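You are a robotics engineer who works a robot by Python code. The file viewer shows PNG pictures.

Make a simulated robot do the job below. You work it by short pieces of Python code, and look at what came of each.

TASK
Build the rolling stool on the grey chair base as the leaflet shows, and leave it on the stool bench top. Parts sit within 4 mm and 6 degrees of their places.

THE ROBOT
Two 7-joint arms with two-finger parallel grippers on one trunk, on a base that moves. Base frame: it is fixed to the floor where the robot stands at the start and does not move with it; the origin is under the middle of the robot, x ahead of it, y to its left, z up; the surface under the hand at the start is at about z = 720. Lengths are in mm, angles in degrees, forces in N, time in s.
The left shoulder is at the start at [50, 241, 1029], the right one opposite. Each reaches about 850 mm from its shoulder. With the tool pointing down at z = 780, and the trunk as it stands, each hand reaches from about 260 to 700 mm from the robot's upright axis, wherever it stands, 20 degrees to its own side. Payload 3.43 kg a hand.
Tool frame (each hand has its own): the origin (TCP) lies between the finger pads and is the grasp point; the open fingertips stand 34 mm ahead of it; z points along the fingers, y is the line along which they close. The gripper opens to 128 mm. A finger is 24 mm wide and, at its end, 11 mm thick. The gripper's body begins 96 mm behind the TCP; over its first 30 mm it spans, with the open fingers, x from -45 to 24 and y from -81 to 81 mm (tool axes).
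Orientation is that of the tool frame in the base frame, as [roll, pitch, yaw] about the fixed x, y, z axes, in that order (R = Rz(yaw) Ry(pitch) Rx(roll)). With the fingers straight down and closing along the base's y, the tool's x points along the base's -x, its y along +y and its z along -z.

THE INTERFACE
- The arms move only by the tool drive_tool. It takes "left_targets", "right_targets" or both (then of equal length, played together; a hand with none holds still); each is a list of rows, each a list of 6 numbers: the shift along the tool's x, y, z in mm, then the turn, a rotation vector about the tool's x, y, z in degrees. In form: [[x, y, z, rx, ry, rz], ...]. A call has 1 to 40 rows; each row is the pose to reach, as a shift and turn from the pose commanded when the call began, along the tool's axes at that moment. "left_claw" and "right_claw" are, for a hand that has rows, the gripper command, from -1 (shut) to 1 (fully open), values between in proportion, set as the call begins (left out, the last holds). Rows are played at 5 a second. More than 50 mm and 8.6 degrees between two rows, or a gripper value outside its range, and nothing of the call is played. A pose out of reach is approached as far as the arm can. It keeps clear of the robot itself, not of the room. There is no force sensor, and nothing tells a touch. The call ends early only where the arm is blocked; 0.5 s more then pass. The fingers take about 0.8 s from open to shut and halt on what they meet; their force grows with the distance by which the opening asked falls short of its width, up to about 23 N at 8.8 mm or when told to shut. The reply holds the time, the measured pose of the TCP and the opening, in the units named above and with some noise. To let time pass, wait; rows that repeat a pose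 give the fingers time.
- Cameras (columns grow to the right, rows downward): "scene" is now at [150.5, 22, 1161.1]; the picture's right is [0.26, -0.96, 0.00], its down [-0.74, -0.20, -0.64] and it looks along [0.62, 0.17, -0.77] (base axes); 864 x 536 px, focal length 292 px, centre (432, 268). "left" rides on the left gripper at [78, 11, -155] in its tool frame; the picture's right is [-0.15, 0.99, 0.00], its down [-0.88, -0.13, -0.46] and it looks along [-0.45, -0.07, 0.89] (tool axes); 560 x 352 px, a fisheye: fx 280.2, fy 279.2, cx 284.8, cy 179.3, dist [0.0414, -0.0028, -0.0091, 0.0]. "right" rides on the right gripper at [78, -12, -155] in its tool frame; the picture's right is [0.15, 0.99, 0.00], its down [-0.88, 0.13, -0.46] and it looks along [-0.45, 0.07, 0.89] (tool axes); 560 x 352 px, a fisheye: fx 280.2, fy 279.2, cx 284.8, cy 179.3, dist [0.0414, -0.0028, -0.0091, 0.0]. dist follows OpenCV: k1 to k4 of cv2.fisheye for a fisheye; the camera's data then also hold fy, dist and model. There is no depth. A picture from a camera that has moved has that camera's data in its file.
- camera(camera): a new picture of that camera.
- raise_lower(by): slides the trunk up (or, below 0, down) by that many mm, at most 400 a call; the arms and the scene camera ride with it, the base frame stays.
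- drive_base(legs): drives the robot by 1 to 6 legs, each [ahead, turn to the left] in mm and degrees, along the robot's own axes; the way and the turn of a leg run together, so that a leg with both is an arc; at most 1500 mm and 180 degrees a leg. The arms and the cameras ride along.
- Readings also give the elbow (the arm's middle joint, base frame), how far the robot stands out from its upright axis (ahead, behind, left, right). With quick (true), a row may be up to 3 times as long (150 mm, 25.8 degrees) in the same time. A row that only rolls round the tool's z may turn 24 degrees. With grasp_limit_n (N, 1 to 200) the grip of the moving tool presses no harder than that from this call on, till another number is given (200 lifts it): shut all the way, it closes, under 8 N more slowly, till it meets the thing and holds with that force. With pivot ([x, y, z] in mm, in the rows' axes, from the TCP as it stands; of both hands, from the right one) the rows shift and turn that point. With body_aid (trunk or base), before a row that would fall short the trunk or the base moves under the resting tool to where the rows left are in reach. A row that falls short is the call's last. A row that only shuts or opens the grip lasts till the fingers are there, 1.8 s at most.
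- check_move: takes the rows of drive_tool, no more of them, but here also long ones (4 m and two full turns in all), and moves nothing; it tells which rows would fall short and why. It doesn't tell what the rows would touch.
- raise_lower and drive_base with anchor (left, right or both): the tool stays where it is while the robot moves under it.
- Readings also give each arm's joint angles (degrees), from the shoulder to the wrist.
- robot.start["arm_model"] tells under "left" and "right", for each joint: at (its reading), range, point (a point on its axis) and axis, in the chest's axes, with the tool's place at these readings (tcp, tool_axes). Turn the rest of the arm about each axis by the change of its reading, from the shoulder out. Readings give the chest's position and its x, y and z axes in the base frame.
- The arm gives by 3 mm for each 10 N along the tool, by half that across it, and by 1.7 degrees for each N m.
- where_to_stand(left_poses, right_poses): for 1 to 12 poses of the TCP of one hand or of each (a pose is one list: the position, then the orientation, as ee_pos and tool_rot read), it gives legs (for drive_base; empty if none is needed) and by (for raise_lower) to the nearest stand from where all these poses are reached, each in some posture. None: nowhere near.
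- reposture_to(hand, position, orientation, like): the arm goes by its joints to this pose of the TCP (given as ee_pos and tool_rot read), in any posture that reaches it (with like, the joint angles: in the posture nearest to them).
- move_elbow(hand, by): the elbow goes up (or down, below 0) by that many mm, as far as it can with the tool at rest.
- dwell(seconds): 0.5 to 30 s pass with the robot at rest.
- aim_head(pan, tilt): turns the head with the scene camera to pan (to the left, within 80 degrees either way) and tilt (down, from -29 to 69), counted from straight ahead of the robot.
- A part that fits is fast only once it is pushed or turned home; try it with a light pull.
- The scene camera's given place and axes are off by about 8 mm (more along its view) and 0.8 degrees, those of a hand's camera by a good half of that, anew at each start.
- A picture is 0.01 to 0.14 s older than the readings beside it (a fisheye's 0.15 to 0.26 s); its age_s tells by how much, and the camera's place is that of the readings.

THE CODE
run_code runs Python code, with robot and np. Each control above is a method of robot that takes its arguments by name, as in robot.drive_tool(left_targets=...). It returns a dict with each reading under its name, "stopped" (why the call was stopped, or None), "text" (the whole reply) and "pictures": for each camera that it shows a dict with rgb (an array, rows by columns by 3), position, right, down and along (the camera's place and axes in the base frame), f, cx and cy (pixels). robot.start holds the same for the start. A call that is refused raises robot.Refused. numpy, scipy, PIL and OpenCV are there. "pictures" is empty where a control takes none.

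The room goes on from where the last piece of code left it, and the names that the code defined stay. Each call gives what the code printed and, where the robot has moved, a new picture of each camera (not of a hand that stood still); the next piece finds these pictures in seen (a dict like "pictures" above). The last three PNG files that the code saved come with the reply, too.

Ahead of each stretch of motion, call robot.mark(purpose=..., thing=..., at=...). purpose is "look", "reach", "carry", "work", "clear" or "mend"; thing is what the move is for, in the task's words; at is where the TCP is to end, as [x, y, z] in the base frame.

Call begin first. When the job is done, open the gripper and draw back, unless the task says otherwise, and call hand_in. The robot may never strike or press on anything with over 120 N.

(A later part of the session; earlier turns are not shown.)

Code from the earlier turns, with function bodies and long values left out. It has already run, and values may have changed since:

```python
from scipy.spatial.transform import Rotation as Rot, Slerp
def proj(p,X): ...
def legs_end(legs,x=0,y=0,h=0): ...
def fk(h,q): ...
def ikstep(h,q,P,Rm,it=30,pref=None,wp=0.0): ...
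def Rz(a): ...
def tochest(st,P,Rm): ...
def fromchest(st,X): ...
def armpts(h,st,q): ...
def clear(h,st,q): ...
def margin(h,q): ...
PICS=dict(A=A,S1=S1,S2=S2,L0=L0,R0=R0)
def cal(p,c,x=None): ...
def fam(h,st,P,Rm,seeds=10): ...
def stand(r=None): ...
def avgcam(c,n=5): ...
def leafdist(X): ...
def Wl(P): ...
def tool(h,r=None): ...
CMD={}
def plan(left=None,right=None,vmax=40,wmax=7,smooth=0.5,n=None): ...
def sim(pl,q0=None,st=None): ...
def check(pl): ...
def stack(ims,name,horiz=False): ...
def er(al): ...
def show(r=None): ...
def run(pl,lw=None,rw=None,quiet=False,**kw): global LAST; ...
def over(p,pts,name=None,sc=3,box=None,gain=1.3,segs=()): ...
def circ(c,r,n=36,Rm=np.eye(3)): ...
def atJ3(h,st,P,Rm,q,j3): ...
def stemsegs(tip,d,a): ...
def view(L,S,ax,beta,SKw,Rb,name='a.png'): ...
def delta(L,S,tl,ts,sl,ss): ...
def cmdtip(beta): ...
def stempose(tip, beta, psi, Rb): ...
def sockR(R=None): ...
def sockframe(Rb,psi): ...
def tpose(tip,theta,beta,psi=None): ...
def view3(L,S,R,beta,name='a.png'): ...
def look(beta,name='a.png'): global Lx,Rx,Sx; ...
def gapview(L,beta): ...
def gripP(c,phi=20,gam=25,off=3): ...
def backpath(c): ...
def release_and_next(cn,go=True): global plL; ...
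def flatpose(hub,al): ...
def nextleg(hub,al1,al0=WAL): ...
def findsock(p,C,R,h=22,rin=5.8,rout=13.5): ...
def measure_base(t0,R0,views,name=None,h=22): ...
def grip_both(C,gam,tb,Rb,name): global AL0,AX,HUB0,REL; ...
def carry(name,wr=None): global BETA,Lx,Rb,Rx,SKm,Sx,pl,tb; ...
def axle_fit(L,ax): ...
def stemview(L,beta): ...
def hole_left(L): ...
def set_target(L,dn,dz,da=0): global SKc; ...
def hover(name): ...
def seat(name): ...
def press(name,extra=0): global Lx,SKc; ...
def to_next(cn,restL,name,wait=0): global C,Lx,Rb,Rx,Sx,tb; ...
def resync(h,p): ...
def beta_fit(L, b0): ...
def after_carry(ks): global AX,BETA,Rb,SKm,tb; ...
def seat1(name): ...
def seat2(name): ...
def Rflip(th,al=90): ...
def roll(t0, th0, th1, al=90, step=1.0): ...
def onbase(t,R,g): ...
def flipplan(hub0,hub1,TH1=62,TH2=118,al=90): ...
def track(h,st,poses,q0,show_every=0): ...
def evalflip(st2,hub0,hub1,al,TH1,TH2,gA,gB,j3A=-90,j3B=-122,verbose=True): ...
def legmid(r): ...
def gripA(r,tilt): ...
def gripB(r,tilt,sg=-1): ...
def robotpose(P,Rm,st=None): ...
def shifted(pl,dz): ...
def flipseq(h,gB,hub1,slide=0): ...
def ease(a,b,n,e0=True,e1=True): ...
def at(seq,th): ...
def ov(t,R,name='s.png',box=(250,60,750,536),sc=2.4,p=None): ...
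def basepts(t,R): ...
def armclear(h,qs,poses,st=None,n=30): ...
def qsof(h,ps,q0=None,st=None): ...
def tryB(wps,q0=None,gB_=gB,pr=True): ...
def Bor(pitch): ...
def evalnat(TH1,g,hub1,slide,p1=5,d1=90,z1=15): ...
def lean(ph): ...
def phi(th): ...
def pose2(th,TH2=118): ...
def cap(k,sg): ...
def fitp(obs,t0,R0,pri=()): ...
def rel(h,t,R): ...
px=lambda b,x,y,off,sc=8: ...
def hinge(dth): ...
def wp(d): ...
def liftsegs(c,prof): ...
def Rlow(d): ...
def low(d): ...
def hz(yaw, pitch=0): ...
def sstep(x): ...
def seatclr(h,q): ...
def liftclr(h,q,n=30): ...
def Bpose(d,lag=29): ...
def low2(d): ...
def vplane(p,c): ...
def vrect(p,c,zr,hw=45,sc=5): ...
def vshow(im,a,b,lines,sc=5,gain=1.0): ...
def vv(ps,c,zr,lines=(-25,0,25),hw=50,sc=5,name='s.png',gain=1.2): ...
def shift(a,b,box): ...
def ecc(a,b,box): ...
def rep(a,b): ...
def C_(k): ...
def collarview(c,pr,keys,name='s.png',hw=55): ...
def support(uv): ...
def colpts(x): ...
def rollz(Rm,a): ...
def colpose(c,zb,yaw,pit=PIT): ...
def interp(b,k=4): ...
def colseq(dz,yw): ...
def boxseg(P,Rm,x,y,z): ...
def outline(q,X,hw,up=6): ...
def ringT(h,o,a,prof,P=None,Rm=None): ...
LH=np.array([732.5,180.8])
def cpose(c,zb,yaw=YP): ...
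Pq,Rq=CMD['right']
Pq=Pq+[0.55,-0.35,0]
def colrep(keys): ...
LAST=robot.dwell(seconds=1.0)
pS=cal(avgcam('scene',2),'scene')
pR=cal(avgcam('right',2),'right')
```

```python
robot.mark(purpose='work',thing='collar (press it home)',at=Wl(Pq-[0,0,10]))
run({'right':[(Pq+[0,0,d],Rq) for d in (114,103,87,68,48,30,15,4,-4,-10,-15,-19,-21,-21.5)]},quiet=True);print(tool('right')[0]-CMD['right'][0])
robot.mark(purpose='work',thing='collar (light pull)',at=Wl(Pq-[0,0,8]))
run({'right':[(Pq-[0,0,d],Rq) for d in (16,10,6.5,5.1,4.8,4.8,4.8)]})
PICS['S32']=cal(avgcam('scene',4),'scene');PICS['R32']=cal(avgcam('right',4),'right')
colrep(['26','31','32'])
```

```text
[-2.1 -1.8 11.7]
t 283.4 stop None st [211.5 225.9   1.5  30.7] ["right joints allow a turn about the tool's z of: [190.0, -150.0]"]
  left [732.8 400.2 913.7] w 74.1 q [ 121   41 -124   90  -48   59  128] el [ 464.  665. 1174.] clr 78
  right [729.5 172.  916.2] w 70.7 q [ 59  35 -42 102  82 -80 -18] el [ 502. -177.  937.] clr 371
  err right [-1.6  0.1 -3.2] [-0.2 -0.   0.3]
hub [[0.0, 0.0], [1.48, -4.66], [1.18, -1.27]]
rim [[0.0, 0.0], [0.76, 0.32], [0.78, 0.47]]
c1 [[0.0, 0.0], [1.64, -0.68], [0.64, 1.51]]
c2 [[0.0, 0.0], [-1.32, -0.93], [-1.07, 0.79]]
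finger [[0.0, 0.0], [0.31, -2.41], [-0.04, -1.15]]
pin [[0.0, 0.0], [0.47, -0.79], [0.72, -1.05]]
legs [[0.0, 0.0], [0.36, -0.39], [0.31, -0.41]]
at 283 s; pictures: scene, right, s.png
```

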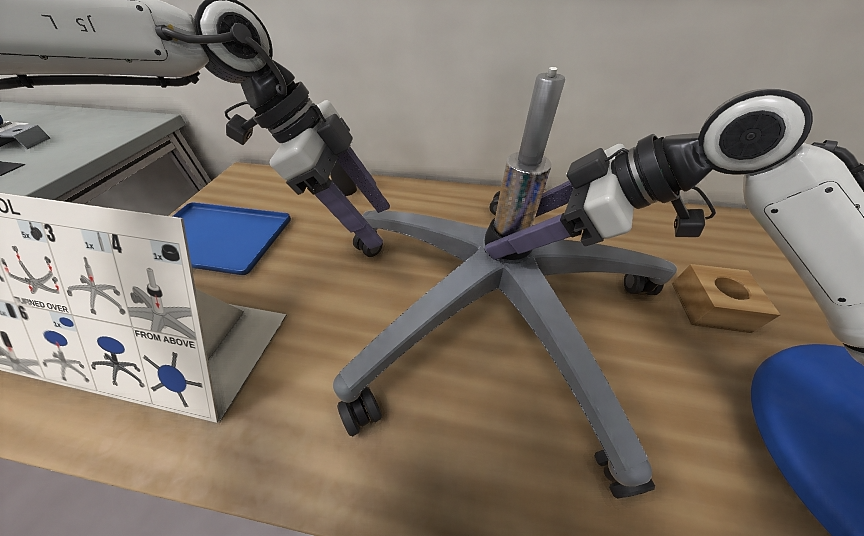

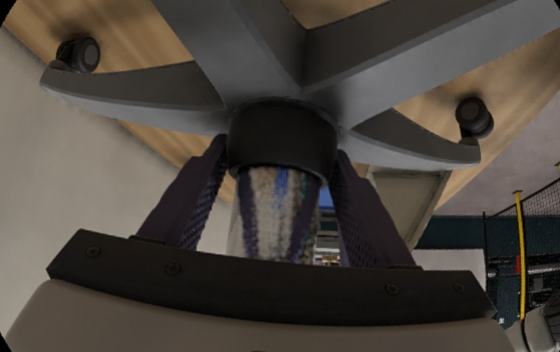

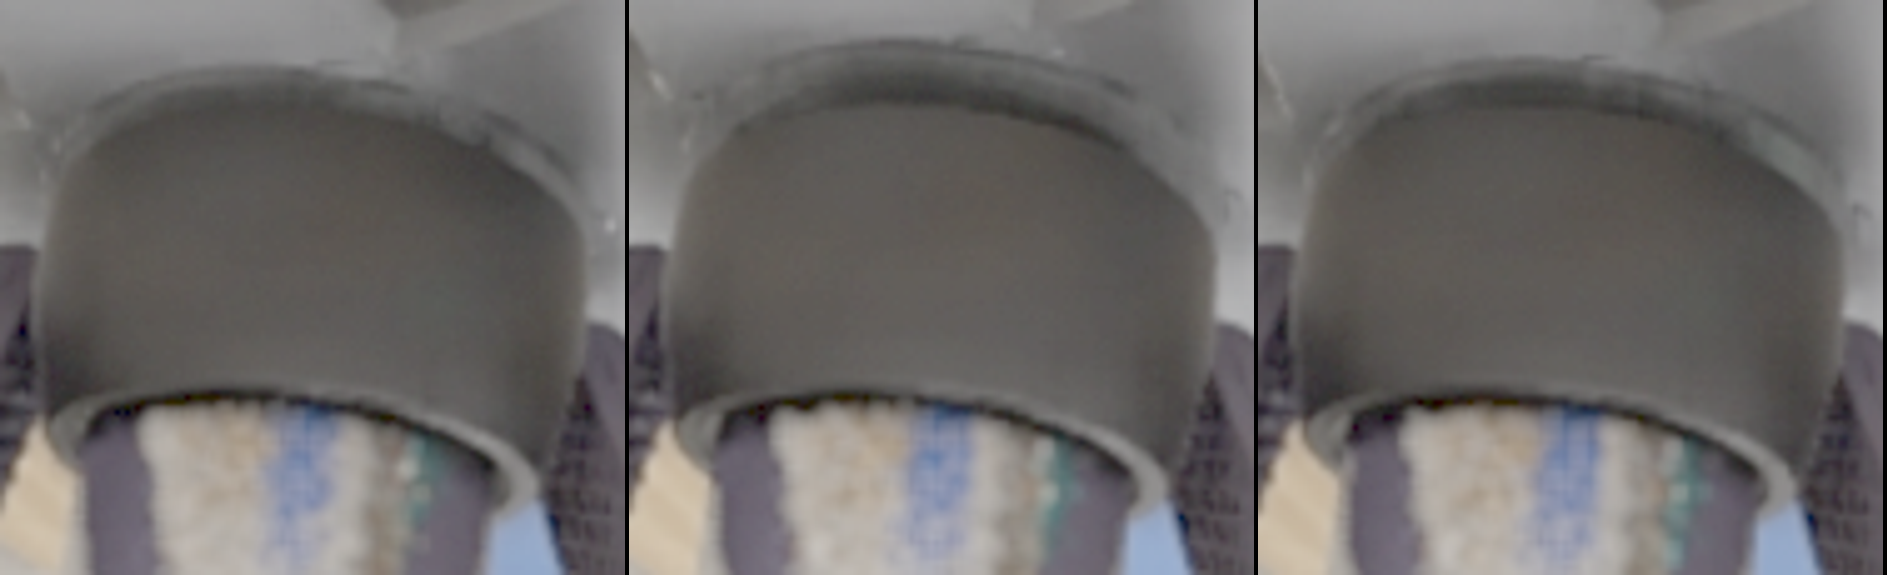

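```python
robot.mark(purpose='clear',thing='collar',at=Wl(Pq-[0,0,9]))
run({'right':[(Pq-[0,0,6],Rq)]*4},rw=90)
PICS['S33']=cal(avgcam('scene',4),'scene');PICS['R33']=cal(avgcam('right',4),'right')
for n,b in dict(hub=(230,30,340,88),rim=(250,158,315,180)).items(): print(n,[ecc(PICS['R26'],PICS['R'+k],b) for k in ('25','29','31','32','33')])
stack([over(PICS['R'+k],[],None,5,(210,85,355,200),gain=2.6) for k in ('29','33')],'s.png',True)
```

```text
t 284.3 stop None st [211.5 225.9   1.5  30.7] ["right joints allow a turn about the tool's z of: [190.0, -150.0]"]
  left [732.8 400.3 913.5] w 74.1 q [ 121   41 -124   90  -48   59  128] el [ 464.  665. 1174.] clr 78
  right [729.8 171.2 914.2] w 89.7 q [ 58  36 -42 102  82 -80 -18] el [ 503. -175.  938.] clr 372
  err right [-1.2 -0.7 -4. ] [-0.1 -0.   0.3]
hub [[0.48, -7.46], [1.53, 1.36], [1.48, -4.66], [1.18, -1.27], [2.36, -0.11]]
rim [[0.52, -0.54], [1.29, 1.02], [1.01, 0.22], [1.09, 0.41], [1.36, -0.18]]
at 284 s; pictures: scene, right, s.png
```

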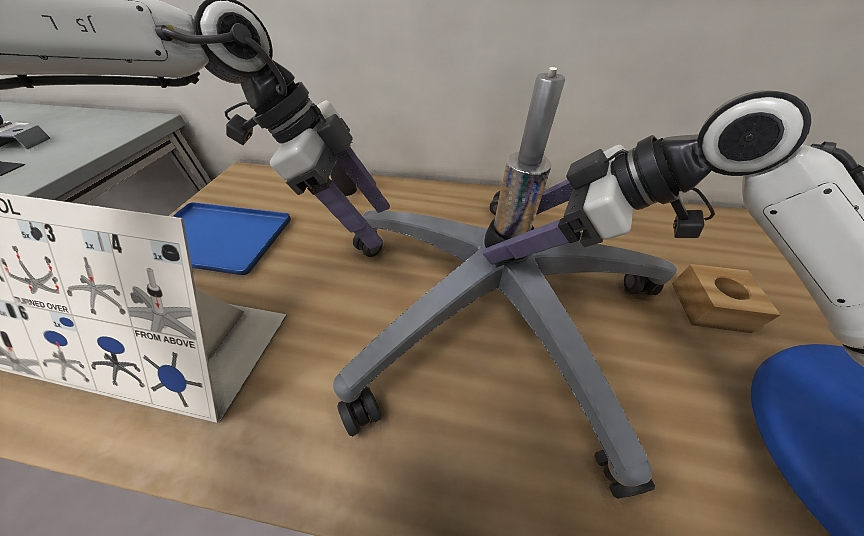

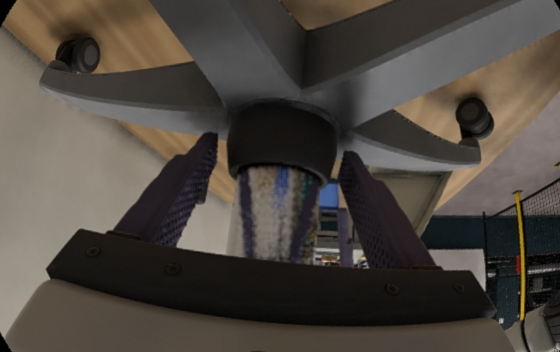

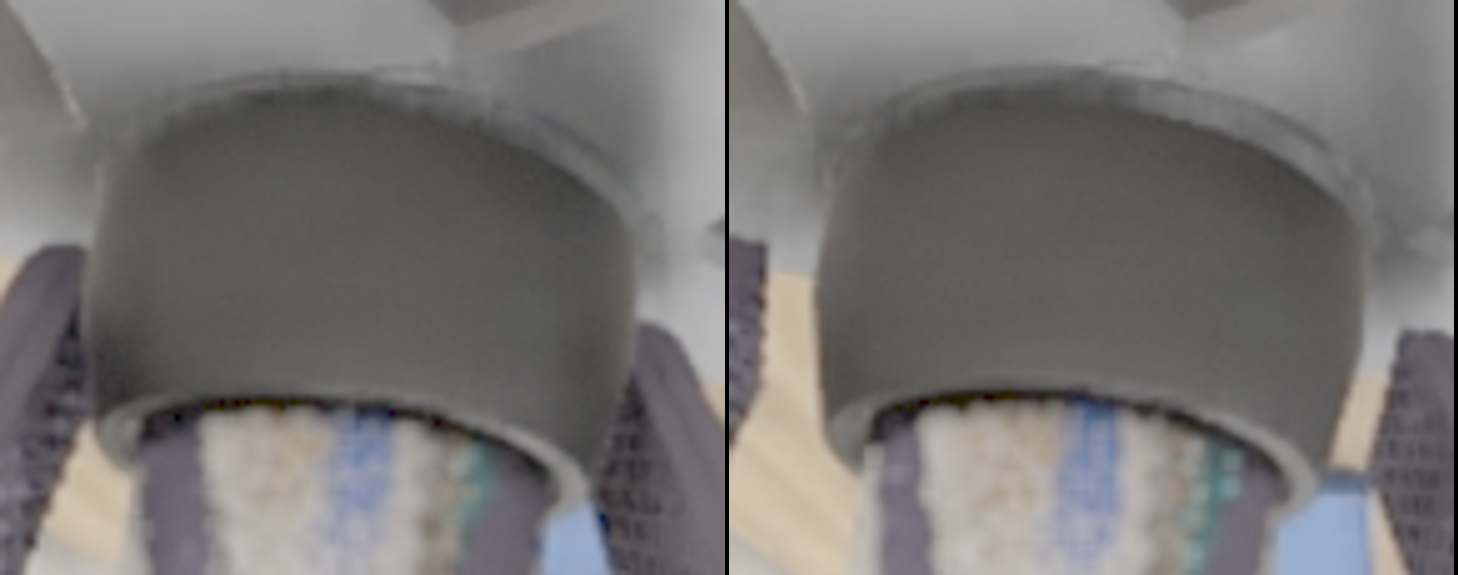

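```python
SC=np.array([533,-319.])
ims=[]
for k in PICS:
    if k[0] not in 'SALR': continue
    try:
        q=C_(k) if not (k[1:].isdigit() and int(k[1:])>=22) else PICS[k]
        d=np.r_[SC,760]-q['position'];m=proj(q,np.r_[SC,760]);H,Wd=q['rgb'].shape[:2]
        if d@q['along']>0 and 0<m[0]<Wd and 0<m[1]<H: print(k,m.round(),q['position'].round(),round(np.degrees(np.arcsin(-d[2]/np.linalg.norm(d)))))
    except Exception as e: print(k,'?',e)
stack([over(C_('A'),[],None,2.4,(430,180,800,480),gain=1.4),over(PICS['S33'],[],None,3.4,(690,325,864,536),gain=1.4)],'s.png',True)
```

```text
A [583. 251.] [ 167.  -31. 1158.] 40
S2 [516. 100.] [ 135.  -50. 1129.] 38
L0 [ 95. 204.] [ 440.  245. 1261.] 41
R0 [192. 169.] [ 344. -118. 1219.] 59
L1 [124. 175.] [ 441.  245. 1420.] 49
R1 [211. 140.] [ 343. -118. 1379.] 66
R2 [  7. 105.] [ 528.  532. 1379.] 36
S7 [802. 487.] [ 384.  237. 1328.] 45
S8 [828. 485.] [ 385.  237. 1287.] 42
S9 [828. 485.] [ 385.  238. 1288.] 42
S10 [826. 484.] [ 382.  236. 1289.] 43
S11 [827. 485.] [ 384.  237. 1288.] 43
S14 [828. 484.] [ 384.  237. 1287.] 42
L14 [217. 259.] [ 718.  531. 1118.] 22
S16 [828. 485.] [ 385.  237. 1287.] 42
L16 [218. 259.] [ 718.  531. 1119.] 22
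S17 [827. 484.] [ 383.  237. 1288.] 43
L17 [218. 259.] [ 717.  531. 1120.] 22
S18 [827. 484.] [ 383.  237. 1288.] 43
S19 [828. 485.] [ 385.  237. 1287.] 42
S20 [827. 484.] [ 384.  237. 1288.] 43
L20 [218. 259.] [ 718.  531. 1119.] 22
at 284 s; pictures: s.png
```

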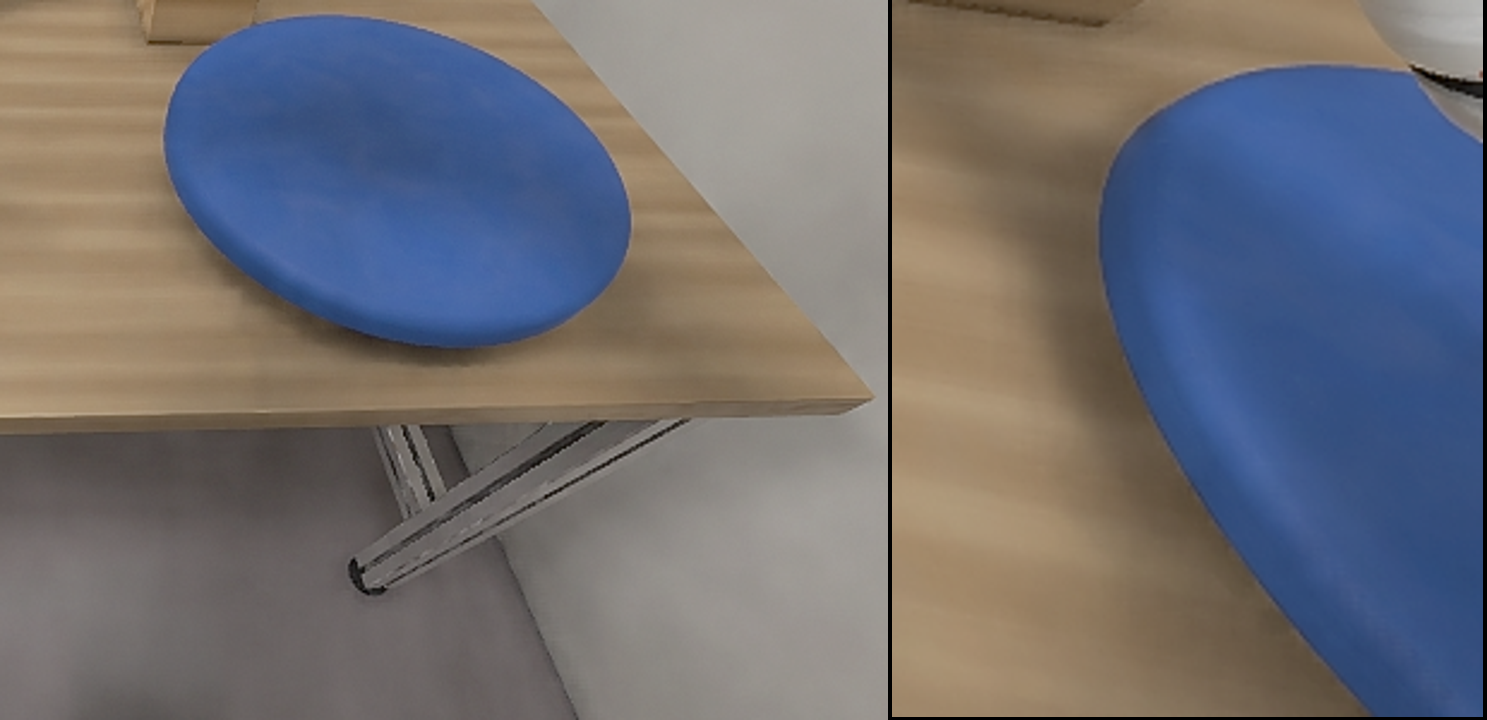

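```python
def covpts(x): return np.vstack([circ(np.r_[x[:2],719],x[2],48),circ(np.r_[x[:2],719+x[3]],x[2],48)])
CV=np.array([1059,609.5,30,105])
ims=[]
for k in ('S6','S7','R6','R7'):
    q=C_(k);m=proj(q,np.r_[CV[:2],770]);s_=np.linalg.norm(proj(q,np.r_[CV[:2],770]+q['right']*85)-m);b=(int(m[0]-s_),int(m[1]-s_),int(m[0]+s_),int(m[1]+s_))
    ims.append(over(q,[],None,420/(b[2]-b[0]),b,gain=1.8,segs=[covpts(CV)]))
ims[0]=over(C_('S5'),[],None,8,(385,192,437,246),gain=1.8,segs=[covpts(CV)])
stack(ims,'s.png',True)
ST3=(151,241,-29.5,30)
def seatR(yaw,side,pit=0): return rollz(hz(yaw,pit),90*side)
print('cam side',seatR(0,1)[:,0],seatR(0,-1)[:,0])
for side in (1,-1):
    print('seat grasp',side);fam('right',ST3,np.r_[SC-108*er(-12)[:2],778],seatR(-12,side),seeds=8)
    for yw in (20,55):
        print(' place',yw);fam('right',ST3,np.r_[LH-108*er(yw)[:2],1150],seatR(yw,side),seeds=8)
```

```text
cam side [ 0. -1.  0.] [0. 1. 0.]
seat grasp 1
    [ -20.2   44.7   -2.7  106.4 -161.4  -10.7  111.8] el [ -81.4 -154.2  844.6] clr 682 m 3
    [  -9.8   65.9  -28.9  106.4 -101.6  -29.1   66.6] el [ -66.6 -233.7  922.9] clr 682 m 38
    [ 43.3  76.  -94.6 106.4 -85.8 -48.7  64.6] el [ -14.6 -282.4  989.2] clr 682 m 38
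    [-10.    2.9  28.5 106.4 -91.7  44.8  12.6] el [ 31.7   2.6 751.5] clr 637 m 26
    [-17.6  22.3  13.7 106.4 -71.4  23.6   7. ] el [-43.3 -66.2 781.4] clr 682 m 38
    [-20.3  40.7   0.5 106.4  -6.1  10.2 -46. ] el [ -78.6 -138.8  832. ] clr 682 m 38
    [ -18.1   55.   -12.4  106.4   59.8   17.8 -102.6] el [ -81.  -193.7  880.6] clr 682 m 38
    [  21.8   75.2  -69.6  106.4   90.5   43.1 -115.7] el [ -32.4 -271.2  971.5] clr 682 m 38
 place 20
    [ 43.5 -23.  -31.  117.6  12.5 -74.4 -86.9] el [319.4  18.7 866.5] clr 414 m 0
    [ 63.5   1.5 -47.8 117.6  19.8 -65.1 -53.8] el [ 326.1 -127.4  932.8] clr 414 m 24
    [ 88.3  16.4 -70.4 117.6  20.6 -54.7 -21.8] el [ 305.2 -203.  1056.5] clr 414 m 26
    [114.7  19.6 -95.3 117.6  14.9 -46.4  10.6] el [ 270.6 -201.7 1182.4] clr 414 m 26
    [ 138.6   12.7 -117.6  117.6    3.8  -42.3   45.6] el [ 233.  -141.1 1282.6] clr 414 m 26
    [ 158.3   -2.  -135.4  117.6   -9.4  -43.5   83.1] el [ 198.9  -34.6 1341.3] clr 414 m 12
    [  54.9   -7.5  -40.2  117.6 -162.4   69.2  113. ] el [327.3 -74.8 895.7] clr 414 m 2
    [  78.4   12.1  -61.2  117.6 -158.9   58.5  146. ] el [ 315.5 -184.  1006.6] clr 414 m 5
    [ 113.    19.7  -93.5  117.5 -164.    46.8 -172. ] el [ 273.  -203.7 1174.8] clr 414 m 0
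 place 55
    [  59.1  -11.9  -10.8   83.9   74.4  -75.1 -123.7] el [343.8 -67.7 920.5] clr 462 m 11
    [  60.2   -7.3  -16.1   83.9   79.4  -70.3 -122.5] el [337.9 -90.5 923.4] clr 462 m 16
    [  61.8   -2.8  -21.3   83.9   84.4  -65.5 -121.8] el [ 331.6 -112.5  929. ] clr 462 m 20
    [  65.9    5.4  -32.1   83.9   94.7  -56.  -121.7] el [ 318.5 -152.6  948.1] clr 462 m 28
    [  71.3   12.4  -42.9   83.9  105.7  -47.1 -123.7] el [ 305.7 -184.6  974.7] clr 462 m 35
    [  77.3   17.6  -53.5   83.9  117.7  -39.6 -128.1] el [ 294.4 -207.4 1004.8] clr 462 m 41
    [  83.5   21.2  -63.4   83.9  130.7  -33.7 -134.7] el [ 285.2 -221.7 1034.6] clr 462 m 33
    [  89.4   23.4  -72.3   83.9  144.5  -29.7 -143.2] el [ 278.  -229.3 1062. ] clr 462 m 20
    [  94.8   24.6  -80.4   83.9  158.7  -27.2 -152.9] el [ 272.3 -232.5 1086.6] clr 462 m 5
seat grasp -1
    [ -7.1  -2.   32.9 106.4  84.5 -50.6  12.1] el [ 56.5  17.  749.1] clr 611 m 21
    [-19.2  29.2   8.9 106.4 122.4 -17.   -2. ] el [-60.8 -93.3 798.4] clr 682 m 38
    [ -17.6   56.3  -13.9  106.4 -117.2  -19.  -104.7] el [ -80.  -198.7  885.5] clr 682 m 38
    [  43.9   76.   -95.3  106.4  -85.7  -48.8 -115.3] el [ -14.1 -282.6  989.7] clr 682 m 38
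    [ -12.2    7.1   25.   106.4  -88.3   39.9 -167.3] el [ 11.9 -11.2 755.5] clr 656 m 5
    [-20.3  42.8  -1.2 106.4   7.5  10.3 121.7] el [ -80.3 -147.1  838.7] clr 682 m 38
    [ -2.8  69.9 -39.  106.4  83.2  33.9  65.1] el [ -56.8 -247.9  939.9] clr 682 m 38
    [  71.4   73.  -127.9  106.4   99.4   56.8   65.9] el [  15.8 -294.9 1013.6] clr 682 m 19
 place 20
    [ 43.5 -23.  -31.  117.6  12.5 -74.4  93.1] el [319.4  18.6 866.6] clr 414 m 0
    [ 55.   -7.4 -40.3 117.6  17.6 -69.2 113.2] el [327.3 -75.3 896.1] clr 414 m 16
    [ 68.1   5.4 -51.9 117.6  20.5 -63.  132.7] el [ 323.7 -149.1  955.1] clr 414 m 26
    [ 83.   14.3 -65.5 117.6  21.  -56.7 151.8] el [ 310.9 -194.5 1030.3] clr 414 m 20
    [ 98.9  19.  -80.4 117.6  19.1 -51.  170.9] el [ 292.2 -210.7 1108.7] clr 414 m 1
    [ 127.    17.3 -106.8  117.6   10.   -43.8 -152.6] el [ 252.  -178.3 1236. ] clr 414 m 19
    [ 140.6   11.7 -119.4  117.6    2.6  -42.1 -131. ] el [ 229.6 -133.1 1290.1] clr 414 m 26
    [ 152.6    3.3 -130.3  117.6   -5.4  -42.5 -108.7] el [ 208.7  -72.  1328.6] clr 414 m 17
    [ 170.   -16.  -145.4  117.6  -16.7  -47.9  -71.3] el [ 182.    57.4 1346.5] clr 414 m 0
 place 55
    [ 58.9 -13.2  -9.4  83.9  73.1 -76.4  56. ] el [345.3 -61.4 920.3] clr 462 m 10
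    [ 67.7   8.1 -36.   83.9  98.6 -52.6  57.9] el [ 313.7 -165.3  957.1] clr 462 m 31
    [ 85.7  22.1 -66.8  83.9 135.6 -32.1  42.4] el [ 282.3 -225.1 1044.9] clr 462 m 28
    [ 112.6   23.6 -106.5   83.9 -150.5  -28.4   -9.3] el [ 259.6 -220.  1165.9] clr 462 m 14
    [ 130.1   13.7 -134.6   83.9 -110.6  -43.8  -31.3] el [ 256.9 -164.6 1244.5] clr 462 m 12
    [  61.2   -4.4  -19.5   83.9  -97.4   67.2 -122. ] el [ 333.9 -104.7  926.7] clr 462 m 19
    [  76.2   16.8  -51.6   83.9  -64.6   40.8 -127.1] el [ 296.3 -204.   999.3] clr 462 m 40
    [  93.9   24.5  -79.    83.9  -23.9   27.5 -151.1] el [ 273.2 -232.2 1082.4] clr 462 m 21
at 284 s; pictures: s.png
```

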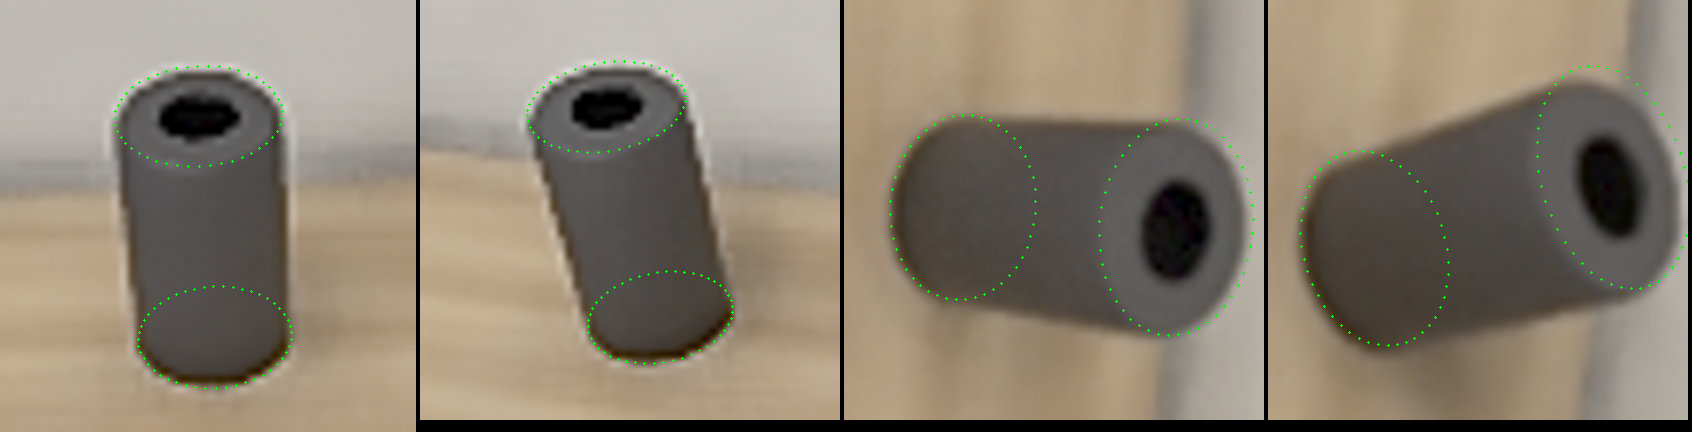

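```python
CVc=np.array([1058.5,608.5]);st0=stand()
legs3=[[-62,-31]];print(legs_end(legs3,*st0[:3]))
sts=[(*legs_end([[-62*f,-31*f]],*st0[:3]),st0[3]) for f in np.linspace(0.1,1,10)];ST3=sts[-1]
q=np.array(LAST['left_joint angles'])
for s_ in sts: q,e,a=ikstep('left',q,*tochest(s_,*CMD['left']))
print('anchor end',q.round(),round(clear('left',ST3,q)),fromchest(ST3,fk('left',q)[2][3]).round());qa=q
def covpose(c,zb,yaw,pit,up): 
    Rm=hz(yaw,pit);return np.r_[c,zb+74]-6*Rm[:,2],(Rm if up else rollz(Rm,180))
BT=(np.r_[LH,880],Rflip(180,105))
for up in (0,1):
  for pit,yw in [(25,15),(32,15),(25,0)]:
    G=covpose(CVc,719,yw,pit,up);pre=(G[0]-G[1][:,2]*90,G[1])
    mid=(np.array([860,480,960.]),hz(-35,48) if up else rollz(hz(-35,45),180))
    if up: mid=(mid[0],rollz(hz(-35,55),-90))
    seq=interp([CMD['left'],mid,pre,G],8);n1=len(seq)
    seq+=interp([G,(G[0]+[-20,-10,90],G[1]),(np.array([830,380,1190.]),covpose(LH,0,-35,pit,up)[1]),covpose(LH,1130,-70,pit,up),covpose(LH,912,-70,pit,up)],6)
    tr=track('left',ST3,seq,qa);qs=[o[0] for o in tr]
    print(up,pit,yw,'err',round(max(o[1] for o in tr),1),'leaf',round(min(o[2] for o in tr)),'base',armclear('left',qs,[BT]*99,ST3).min(),'m',round(min(margin('left',x) for x in qs)),qs[n1-1].round(),tr[n1-1][3].round(),qs[-7].round(),qs[-1].round())
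```

```text
(np.float64(152.07126596031378), np.float64(240.74318698812917), -29.549999999999997)
anchor end [ 145.   90. -132.  104.  -73.   80.  141.] 52 [ 484.  686. 1063.]
0 25 15 err 42.7 leaf 36 base 37.0 m 0 [-66. 133.  -5.  60.   7. -19. 162.] [ 600.  527. 1127.] [ -2. 136.  15. 100.  -5.  34. 137.] [-21. 118.  12. 119. -11.   8. 117.]
0 32 15 err 36.9 leaf 36 base 46.0 m 0 [-66. 133.  -5.  56.  28.  -9. 142.] [ 601.  526. 1127.] [ -3. 146.  10.  94.   6.  42. 132.] [-17. 146.  -4. 116.  62.  22.  60.]
0 25 0 err 38.6 leaf 11 base 53.0 m 0 [-66. 121.   8.  59. -28. -14. 172.] [ 580.  580. 1107.] [-29. 115.  60. 100. -53.  48. 172.] [-48. 102.  50. 119. -75.  22. 172.]
1 25 15 err 0.5 leaf -17 base 45.0 m 0 [  93.   59. -141.   49. -161.   21.  120.] [ 590.  568. 1052.] [ 168.   58. -144.  100.  -36.   40.  -20.] [ 145.   75. -146.  119.  -68.   18.  -13.]
1 32 15 err 0.2 leaf 2 base 53.0 m 5 [  94.   59. -138.   46. -129.   18.   86.] [ 592.  566. 1056.] [ 161.   56. -133.   94.  -42.   51.  -14.] [ 144.   72. -141.  116.  -70.   27.   -8.]
1 25 0 err 0.9 leaf -44 base 53.0 m 0 [  74.   68. -105.   45. -164.    3.   93.] [ 564.  606. 1017.] [ 169.   56. -146.  100.  -33.   39.  -21.] [ 146.   75. -147.  119.  -68.   17.  -14.]
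at 284 s; pictures: none, as the robot has not moved
```

```python
for trunk in (30,90,140):
  for pit,yw in [(20,15),(32,15),(32,35),(20,35),(40,25)]:
    s_=(*ST3[:3],trunk);G=covpose(CVc,719,yw,pit,1);o=[]
    for j3 in (-140,-115,-90,-60,-30):
        best=None
        for q0 in ([94,59,j3,46,-129,18,86],[70,50,j3,46,-60,30,0]):
            q,e=atJ3('left',s_,*G,q0,j3)
            if e<1: best=q;break
        o.append(None if best is None else (round(clear('left',s_,best)),int(armclear('left',[best],[BT],s_)[0])))
    print(trunk,pit,yw,o,None if best is None else round(best[3]))
```

```text
30 20 15 [None, None, None, None, None] None
30 32 15 [(4, 87), (-17, 87), (-39, 87), (-52, 87), (-55, 87)] 46
30 32 35 [(19, 66), (-5, 66), (-22, 66), (-23, 64), None] None
30 20 35 [(10, 15), (-16, 15), None, None, None] None
30 40 25 [(14, 103), (-9, 103), (-29, 103), (-39, 101), (-28, 97)] 33
90 20 15 [(4, 48), (-16, 48), (-34, 48), (-47, 48), None] None
90 32 15 [(23, 87), (5, 87), (-13, 87), (-35, 87), (-39, 87)] 34
90 32 35 [(48, 66), (48, 66), (48, 66), (51, 66), None] None
90 20 35 [(45, 15), (41, 15), None, None, None] None
90 40 25 [(35, 103), (27, 103), (20, 103), (15, 102), (15, 102)] 16
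140 20 15 [None, None, None, None, None] None
140 32 15 [None, None, None, None, None] None
140 32 35 [None, None, None, None, None] None
140 20 35 [None, None, None, None, None] None
140 40 25 [None, None, None, None, None] None
at 284 s; pictures: none, as the robot has not moved
```

```python
for s_ in [(150,170,-38,30),(150,150,-35,30),(150,130,-42,30)]:
  for pit,yw in [(25,22),(32,25),(32,35)]:
    G=covpose(CVc,719,yw,pit,1);o=[]
    for j3 in (-140,-115,-90,-60,-30):
        best=None
        for q0 in ([94,59,j3,46,-129,18,86],[70,50,j3,46,-60,30,0],[70,50,j3,30,-20,20,-40]):
            q,e=atJ3('left',s_,*G,q0,j3)
            if e<1: best=q;bq=q;break
        o.append(None if best is None else (round(clear('left',s_,best)),int(armclear('left',[best],[BT],s_)[0])))
    print(s_,pit,yw,o,bq.round())
```

```text
(150, 170, -38, 30) 25 22 [(22, 48), (5, 48), (-6, 48), (-14, 48), (-14, 48)] [  25.   72.  -30.   46. -160.   26.   70.]
(150, 170, -38, 30) 32 25 [(35, 71), (17, 71), (5, 71), (-3, 71), (-4, 71)] [  34.   70.  -30.   41. -148.   33.   52.]
(150, 170, -38, 30) 32 35 [(55, 66), (36, 66), (23, 66), (18, 65), (24, 62)] [  42.   64.  -30.   36. -161.   42.   61.]
(150, 150, -35, 30) 25 22 [(34, 48), (19, 48), (9, 48), (5, 48), (7, 48)] [  34.   66.  -30.   39. -158.   24.   57.]
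(150, 150, -35, 30) 32 25 [(49, 71), (33, 71), (23, 71), (19, 71), (23, 69)] [  43.   64.  -30.   33. -148.   31.   42.]
(150, 150, -35, 30) 32 35 [(72, 66), (58, 66), (50, 65), (48, 64), (54, 62)] [  51.   58.  -30.   27. -164.   38.   54.]
(150, 130, -42, 30) 25 22 [(53, 49), (42, 48), (36, 48), (30, 48), (25, 48)] [  13.   78.  -30.   39. -150.   16.   73.]
(150, 130, -42, 30) 32 25 [(66, 71), (55, 71), (49, 71), (42, 71), (39, 71)] [  24.   76.  -30.   34. -131.   25.   45.]
(150, 130, -42, 30) 32 35 [(88, 66), (75, 66), (67, 66), (61, 65), (62, 63)] [  35.   71.  -30.   30. -150.   34.   57.]
at 284 s; pictures: none, as the robot has not moved
```

```python
ST3=(138,140,-42,30)
for up in (1,0):
    print('=== up',up);print('grasp');fam('left',ST3,*covpose(CVc,719,28,28,up),seeds=8)
    for yw in (-45,-75):
        print('place hi',yw);fam('left',ST3,*covpose(LH,1125,yw,28,up),seeds=8)
```

```text
=== up 1
grasp
    [  37.2   50.5   49.4   31.8  -11.3  -29.7 -171.1] el [594.1 388.9 919.4] clr 100 m 1
    [ 52.6  45.6  79.5  31.8 -31.5 -25.3 165.1] el [615.3 351.4 938.7] clr 129 m 7
    [ 63.2  45.5  98.8  31.8 -43.9 -20.6 149.4] el [627.5 339.9 964.8] clr 140 m 23
    [ 73.4  47.8 117.9  31.9 -54.4 -14.8 132.7] el [635.1 341.9 994.4] clr 143 m 29
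    [ 79.5  50.5 130.6  31.8 -60.  -10.5 120.8] el [ 636.7  350.6 1012.5] clr 140 m 16
    [  80.6   74.3 -133.    31.8   54.3  -15.   -90.1] el [ 603.6  441.5 1029.5] clr 67 m 14
    [ 57.6  45.3  88.7  31.8 142.5  23.2 -22.3] el [621.5 344.4 950.3] clr 136 m 22
    [ 80.7  51.2 133.2  31.8 119.1   9.6 -61.9] el [ 636.7  353.  1015.9] clr 138 m 14
place hi -45
    [  67.2   62.2   10.9  116.4   73.1 -114.9 -159.8] el [ 623.6  398.5 1022.4] clr 109 m 0
    [  11.6   89.    48.   116.4   90.8  -87.  -155.8] el [ 552.3  508.8 1071.2] clr 52 m 16
    [ -59.4   89.2  118.4  116.4   91.4  -86.  -155.8] el [ 548.9  511.9 1073.9] clr 54 m 7
    [ 45.1  87.3  15.9 116.4 -90.4  89.1  24.2] el [ 558.8  502.6 1066.1] clr 49 m 26
    [-19.3  89.3  78.5 116.4 -88.9  86.5  24.2] el [ 550.7  510.3 1072.6] clr 53 m 28
    [-54.7  89.3 113.8 116.4 -88.6  86.1  24.2] el [ 549.3  511.5 1073.9] clr 54 m 11
    [ 66.6  94.  -10.1 116.3 -86.4  82.3  24.1] el [ 536.8  521.8 1084.3] clr 64 m 28
    [ 40.3 143.6 -20.2 116.4 -37.5  35.6  -3.7] el [ 355.8  523.1 1258.4] clr 286 m 3
place hi -75
    [ 64.6  62.9  15.5  96.4 -85.5 111.3  -6.2] el [ 620.4  404.8 1017.9] clr 101 m 4
    [ 25.7  87.6  30.2  96.4 -63.6  86.2 -13.2] el [ 556.6  504.9 1063.7] clr 46 m 29
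    [-17.5  88.7  71.7  96.4 -61.9  84.6 -14. ] el [ 551.3  509.9 1068.8] clr 50 m 30
    [137.3  91.2 -83.6  96.3 -61.4  84.1 -14.3] el [ 549.7  511.4 1070.3] clr 51 m 31
    [108.7  91.4 -55.7  96.3 -60.8  83.5 -14.6] el [ 547.6  513.3 1072.4] clr 53 m 32
    [ 58.7  97.8 -12.2  96.3 -53.9  77.4 -18.6] el [ 525.8  529.3 1095.4] clr 77 m 38
    [ 35.5 129.5 -21.4  96.3 -12.   58.7 -48.9] el [ 428.   531.3 1225.8] clr 233 m 17
    [ 161.1   -0.6  106.9   96.4   77.   101.  -108.7] el [ 425.9  226.6 1350.5] clr 323 m 9
=== up 0
grasp
    [ 34.7  52.   43.6  31.8  -7.4 -30.   13.3] el [590.6 397.2 919.5] clr 93 m 30
    [ 25.1  62.6   8.8  31.8  14.1 -29.3  37.9] el [579.  439.6 940.7] clr 59 m 30
    [ 68.3  46.3 108.1  31.8 -49.4 -17.8 -38.4] el [631.9 339.3 979.2] clr 143 m 30
    [ 58.5  76.5 -90.1  31.8  45.7 -19.7  76.5] el [ 593.1  454.1 1011. ] clr 51 m 30
    [ 51.4  45.8  77.4  31.8 149.9  25.7 166.8] el [613.8 353.5 936.5] clr 128 m 5
    [ 69.   46.5 109.4  31.8 129.8  17.4 140.6] el [632.4 339.6 981.2] clr 143 m 30
    [  60.6   76.5  -94.    31.8 -133.5   19.3 -102.4] el [ 593.9  453.3 1012.7] clr 52 m 30
place hi -45
    [  65.2   67.2    9.4  116.4   76.7 -109.8   21.7] el [ 613.7  422.3 1027.7] clr 86 m 5
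    [ 34.2  88.4  26.  116.4  90.3 -87.9  24.2] el [ 555.1  506.3 1069. ] clr 50 m 27
    [ -8.6  89.2  68.  116.4  91.  -86.6  24.2] el [ 551.2  509.9 1072.2] clr 53 m 28
    [-29.9  89.3  89.1 116.4  91.2 -86.4  24.2] el [ 550.3  510.7 1072.9] clr 53 m 28
    [-51.2  89.3 110.2 116.4  91.4 -86.1  24.2] el [ 549.4  511.5 1073.7] clr 54 m 15
    [103.1  91.  -44.3 116.4  91.6 -85.7  24.2] el [ 548.   512.7 1074.8] clr 55 m 28
    [ 61.5  97.5  -7.3 116.3  95.8 -78.7  23.7] el [ 524.4  530.5 1094.6] clr 77 m 28
    [ 45.8 130.9 -15.2 116.4 123.3 -45.7  10.7] el [ 399.6  549.  1211.3] clr 238 m 16
place hi -75
    [ 163.2   91.3 -109.    96.4  118.   -84.6  -14. ] el [ 551.4  509.9 1068.6] clr 50 m 7
    [113.2  91.4 -60.   96.3 119.1 -83.6 -14.6] el [ 548.   512.9 1072. ] clr 53 m 31
    [ 62.6  95.8 -14.2  96.3 124.  -79.2 -17.3] el [ 532.2  525.2 1088.4] clr 69 m 36
    [ 37.2 127.  -20.2  96.4 164.  -59.3 -45.7] el [ 434.6  536.  1214.7] clr 221 m 0
    [133.6  91.2 -79.9  96.3 -61.4  84.  165.7] el [ 549.5  511.6 1070.6] clr 51 m 6
    [ 83.3  92.3 -31.3  96.3 -59.7  82.4 164.7] el [ 544.   516.3 1076.2] clr 56 m 7
    [ 44.3 115.1 -14.7  96.3 -33.5  64.8 147.6] el [ 470.3  546.  1163.2] clr 161 m 24
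    [ 26.  144.  -29.8  96.3  12.5  58.8 111.8] el [ 395.4  488.7 1286.6] clr 272 m 3
at 284 s; pictures: none, as the robot has not moved
```

```python
def handpts(P,Rm,w=90):
    o=[boxseg(P,Rm,(-12,12),(w/2,w/2+17),(-96,34)),boxseg(P,Rm,(-12,12),(-w/2,-w/2-17),(-96,34)),boxseg(P,Rm,(-24,24),(-78,78),(-96,-150)),boxseg(P,Rm,(-46,-24),(-21,21),(-102,-148)),boxseg(P,Rm,(62,100),(-30,30),(-150,-195))]
    return np.vstack(o)
def liftdist(X,c=None): 
    c=LH if c is None else c;r=np.hypot(X[:,0]-c[0],X[:,1]-c[1]);return np.minimum(np.hypot(np.maximum(r-14,0),np.maximum(X[:,2]-1112,0)),np.hypot(np.maximum(r-30,0),np.maximum(X[:,2]-1018,0)))
def handclr(poses,w=90):
    BP=basepts(*BT);o=[]
    for P,Rm in poses:
        X=handpts(P,Rm,w);o.append((liftdist(X).min(),np.linalg.norm(X[::3,None]-BP[None,::2],axis=2).min(),leafdist(X).min()))
    return np.array(o).round()
st0=stand();legs3=[[-168,0],[0,-43.5],[128,0]];e3=legs_end(legs3,*st0[:3]);print(e3);ST3=(*e3,st0[3])
TLr=((390,620,1120),rollz(hz(40,50),180));TRr=((417,-176,985),seatR(30,-1))
TL_,TR_=robotpose(*TLr),robotpose(*TRr)
Pr,Rr=CMD['right'];Pl,Rl=CMD['left']
pl=plan(left=[(Pl+[-15,90,150],Slerp([0,1],Rot.from_matrix([Rl,TL_[1]]))(.3).as_matrix()),TL_],right=[(Pr-Rr[:,2]*105,Rr,.8),TR_])
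res=sim(pl);check(pl)
print(handclr(pl['right']).T);print(handclr(pl['left'],74).min(0))
path=[legs_end([[-168*f,0]],*st0[:3]) for f in (.5,1)]+[legs_end([[-168,0],[0,-43.5*f]],*st0[:3]) for f in np.linspace(.1,1,10)]+[legs_end([[-168,0],[0,-43.5],[128*f,0]],*st0[:3]) for f in (.5,1)]
for h,T_ in (('left',TLr),('right',TRr)):
    print(h,handclr([robotpose(*T_,(*s_,st0[3])) for s_ in path]).min(0),'arm leaf',round(min(clear(h,(*s_,st0[3]),res[h]) for s_ in path)),'arm lift',round(min((liftdist(armpts(h,(*s_,st0[3]),res[h])[0])-armpts(h,(*s_,st0[3]),res[h])[1]).min() for s_ in path)))
G=covpose(CVc,719,28,28,0);pre=(G[0]-G[1][:,2]*90,G[1])
seq=interp([robotpose(*TLr,ST3),pre,G],8);n1=len(seq)
seq+=interp([G,(G[0]+[-20,-10,90],G[1]),(np.array([850,350,1195.]),covpose(LH,0,-25,28,0)[1]),covpose(LH,1130,-60,28,0),covpose(LH,912,-60,28,0)],6)
tr=track('left',ST3,seq,res['left']);qs=[o[0] for o in tr]
print('err',round(max(o[1] for o in tr),1),'leaf',[round(o[2]) for o in tr[::3]],'base',armclear('left',qs,[BT]*99,ST3).min(),qs[n1-1].round(),qs[-7].round(),qs[-1].round())
def tonow(ps,s_): 
    return [robotpose(Rz(-s_[2])@(P-[s_[0],s_[1],s_[3]-st0[3]]),Rz(-s_[2])@Rm) for P,Rm in ps]
check({'left':pl['left'][3::4]+[TL_]+tonow(seq[1::2],ST3)})
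```

```text
(np.float64(138.58710839721172), np.float64(135.89159402395234), -42.05)
 sim left 23 rows; clr 70 margin 0 err 48.6 q [ 170.    91.4 -116.6   83.8 -106.8  103.3  172. ]
 sim right 23 rows; clr 372 margin 0 err 33.1 q [-14.9  32.6  10.8 144.   56.7 -34.7  79.6]
 check: left hand would fall short: row 10, 11, 12, 13, 14, 15, 16, 17, 18, 19, 20, 21, 22, 23 (row 10: joint 3, 7 at its end (1 is at the shoulder); short by 17.0 mm and 4.0 degrees; another posture of the arm reaches the last pose; with body_aid the robot looks for a place from which the rows are in reach)
right hand would fall short: row 20, 21, 22, 23 (row 20: joint 4 at its end (1 is at the shoulder); short by 5.0 mm and 7.0 degrees; the last pose is in reach with the trunk moved by 100.0 mm; with body_aid the robot looks for a place from which the rows are in reach)
[[ 14.  14.  17.  28.  36.  38.  39.  40.  41.  43.  44.  46.  49.  52.  56.  61.  66.  71.  75.  80.  86.  90.  90.]
 [ 11.  28.  50.  77.  90.  89.  88.  87.  86.  85.  84.  83.  82.  82.  82.  83.  80.  76.  72.  69.  67.  67.  67.]
 [352. 366. 385. 405. 413. 413. 412. 412. 414. 416. 418. 420. 422. 426. 431. 436. 442. 449. 457. 466. 474. 478. 478.]]
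[162.  53.  71.]
left [ 96. 233. 101.] arm leaf 51 arm lift 145
right [157.  77. 478.] arm leaf 479 arm lift 136
err 45.2 leaf [22, 24, 5, -10, -14, -16, -15, -14, 10, 32, 34, 160, 120, 42] base 43.0 [ 170.  116. -147.   41. -113.   20.  172.] [ 53. 116. -16. 107. -52.  60. 172.] [ 145.  125. -113.  128.  -88.   65.  170.]
 check: left hand would fall short: row 3, 4, 5, 6, 7, 8, 9, 10, 11, 12, 13, 14, 15, 16, 17, 18, 19, 20, 21, 22, 23, 24, 25, 26 (row 3: joint 3, 7 at its end (1 is at the shoulder); short by 73.0 mm and 17.0 degrees; another posture of the arm reaches the last pose; with body_aid the robot looks for a place from which the rows are in reach)
at 284 s; pictures: scene
```

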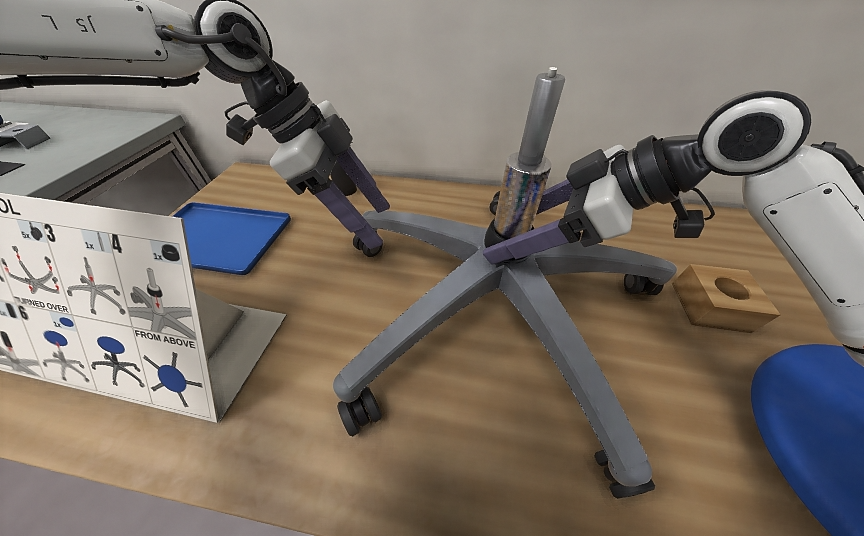

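```python
TRr=((560,-210,990),seatR(30,-1));TR_=robotpose(*TRr)
for TLr in [((400,620,1110),hz(60,50)),((420,660,1090),hz(65,38))]:
    TL_=robotpose(*TLr)
    pl=plan(left=[(Pl+[-15,110,150],Slerp([0,1],Rot.from_matrix([Rl,TL_[1]]))(.3).as_matrix()),TL_],right=[(Pr-Rr[:,2]*105,Rr,.8),TR_])
    res=sim(pl);check(pl)
    print(handclr(pl['right'])[2:].min(0),handclr(pl['left'],74).min(0))
    for h,T_ in (('left',TLr),('right',TRr)):
        print(h,handclr([robotpose(*T_,(*s_,st0[3])) for s_ in path]).min(0),'arm leaf',round(min(clear(h,(*s_,st0[3]),res[h]) for s_ in path)),'arm lift',round(min((liftdist(armpts(h,(*s_,st0[3]),res[h])[0])-armpts(h,(*s_,st0[3]),res[h])[1]).min() for s_ in path)))
    G=covpose(CVc,719,28,28,1);pre=(G[0]-G[1][:,2]*90,G[1])
    seq=interp([robotpose(*TLr,ST3),pre,G],8);n1=len(seq)
    seq+=interp([G,(G[0]+[-20,-10,90],G[1]),(np.array([850,350,1195.]),covpose(LH,0,-25,28,1)[1]),covpose(LH,1130,-60,28,1),covpose(LH,912,-60,28,1)],6)
    tr=track('left',ST3,seq,res['left']);qs=[o[0] for o in tr]
    print('err',round(max(o[1] for o in tr),1),'leaf',[round(o[2]) for o in tr[::3]],'base',armclear('left',qs,[BT]*99,ST3).min(),qs[n1-1].round(),qs[-7].round(),qs[-1].round())
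    check({'left':pl['left'][3::4]+[TL_]+tonow(seq[1::2],ST3)})
```

```text
sim left 23 rows; clr 71 margin 6 err 0.2 q [ 164.    80.  -128.6   96.6 -115.1  107.3   58.9]
 sim right 23 rows; clr 372 margin 21 err 0.1 q [ 13.5  40.1  -4.7 123.2  52.2 -34.   88.9]
 check: every row is in reach
[ 17.  50. 385.] [163.  52.  57.]
left [ 88. 227.  90.] arm leaf 81 arm lift 70
right [ 96.  84. 511.] arm leaf 498 arm lift 86
err 43.9 leaf [62, 17, 13, 14, 11, 4, 5, 7, 17, 32, 35, 47, 17, 39] base 46.0 [ 170.  118. -147.   54. -157.   31.   40.] [ 170.   93. -111.  107.  -76.   85.    5.] [ 170.  133. -124.  128.  -96.   84.  -10.]
 check: every row is in reach
 sim left 23 rows; clr 62 margin 8 err 0.2 q [ 161.9   83.7 -134.2  100.1 -130.3   99.2   64.4]
 sim right 23 rows; clr 372 margin 21 err 0.1 q [ 13.5  40.1  -4.7 123.2  52.2 -34.   88.9]
 check: every row is in reach
[ 17.  50. 385.] [163.  53.  52.]
left [ 83. 223.  74.] arm leaf 64 arm lift 76
right [ 96.  84. 511.] arm leaf 498 arm lift 86
err 43.9 leaf [48, 18, 9, 14, 11, 4, 5, 7, 17, 32, 35, 47, 17, 39] base 46.0 [ 170.  118. -147.   54. -157.   31.   40.] [ 170.   93. -111.  107.  -76.   85.    5.] [ 170.  133. -124.  128.  -96.   84.  -10.]
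 check: every row is in reach
at 284 s; pictures: scene
```

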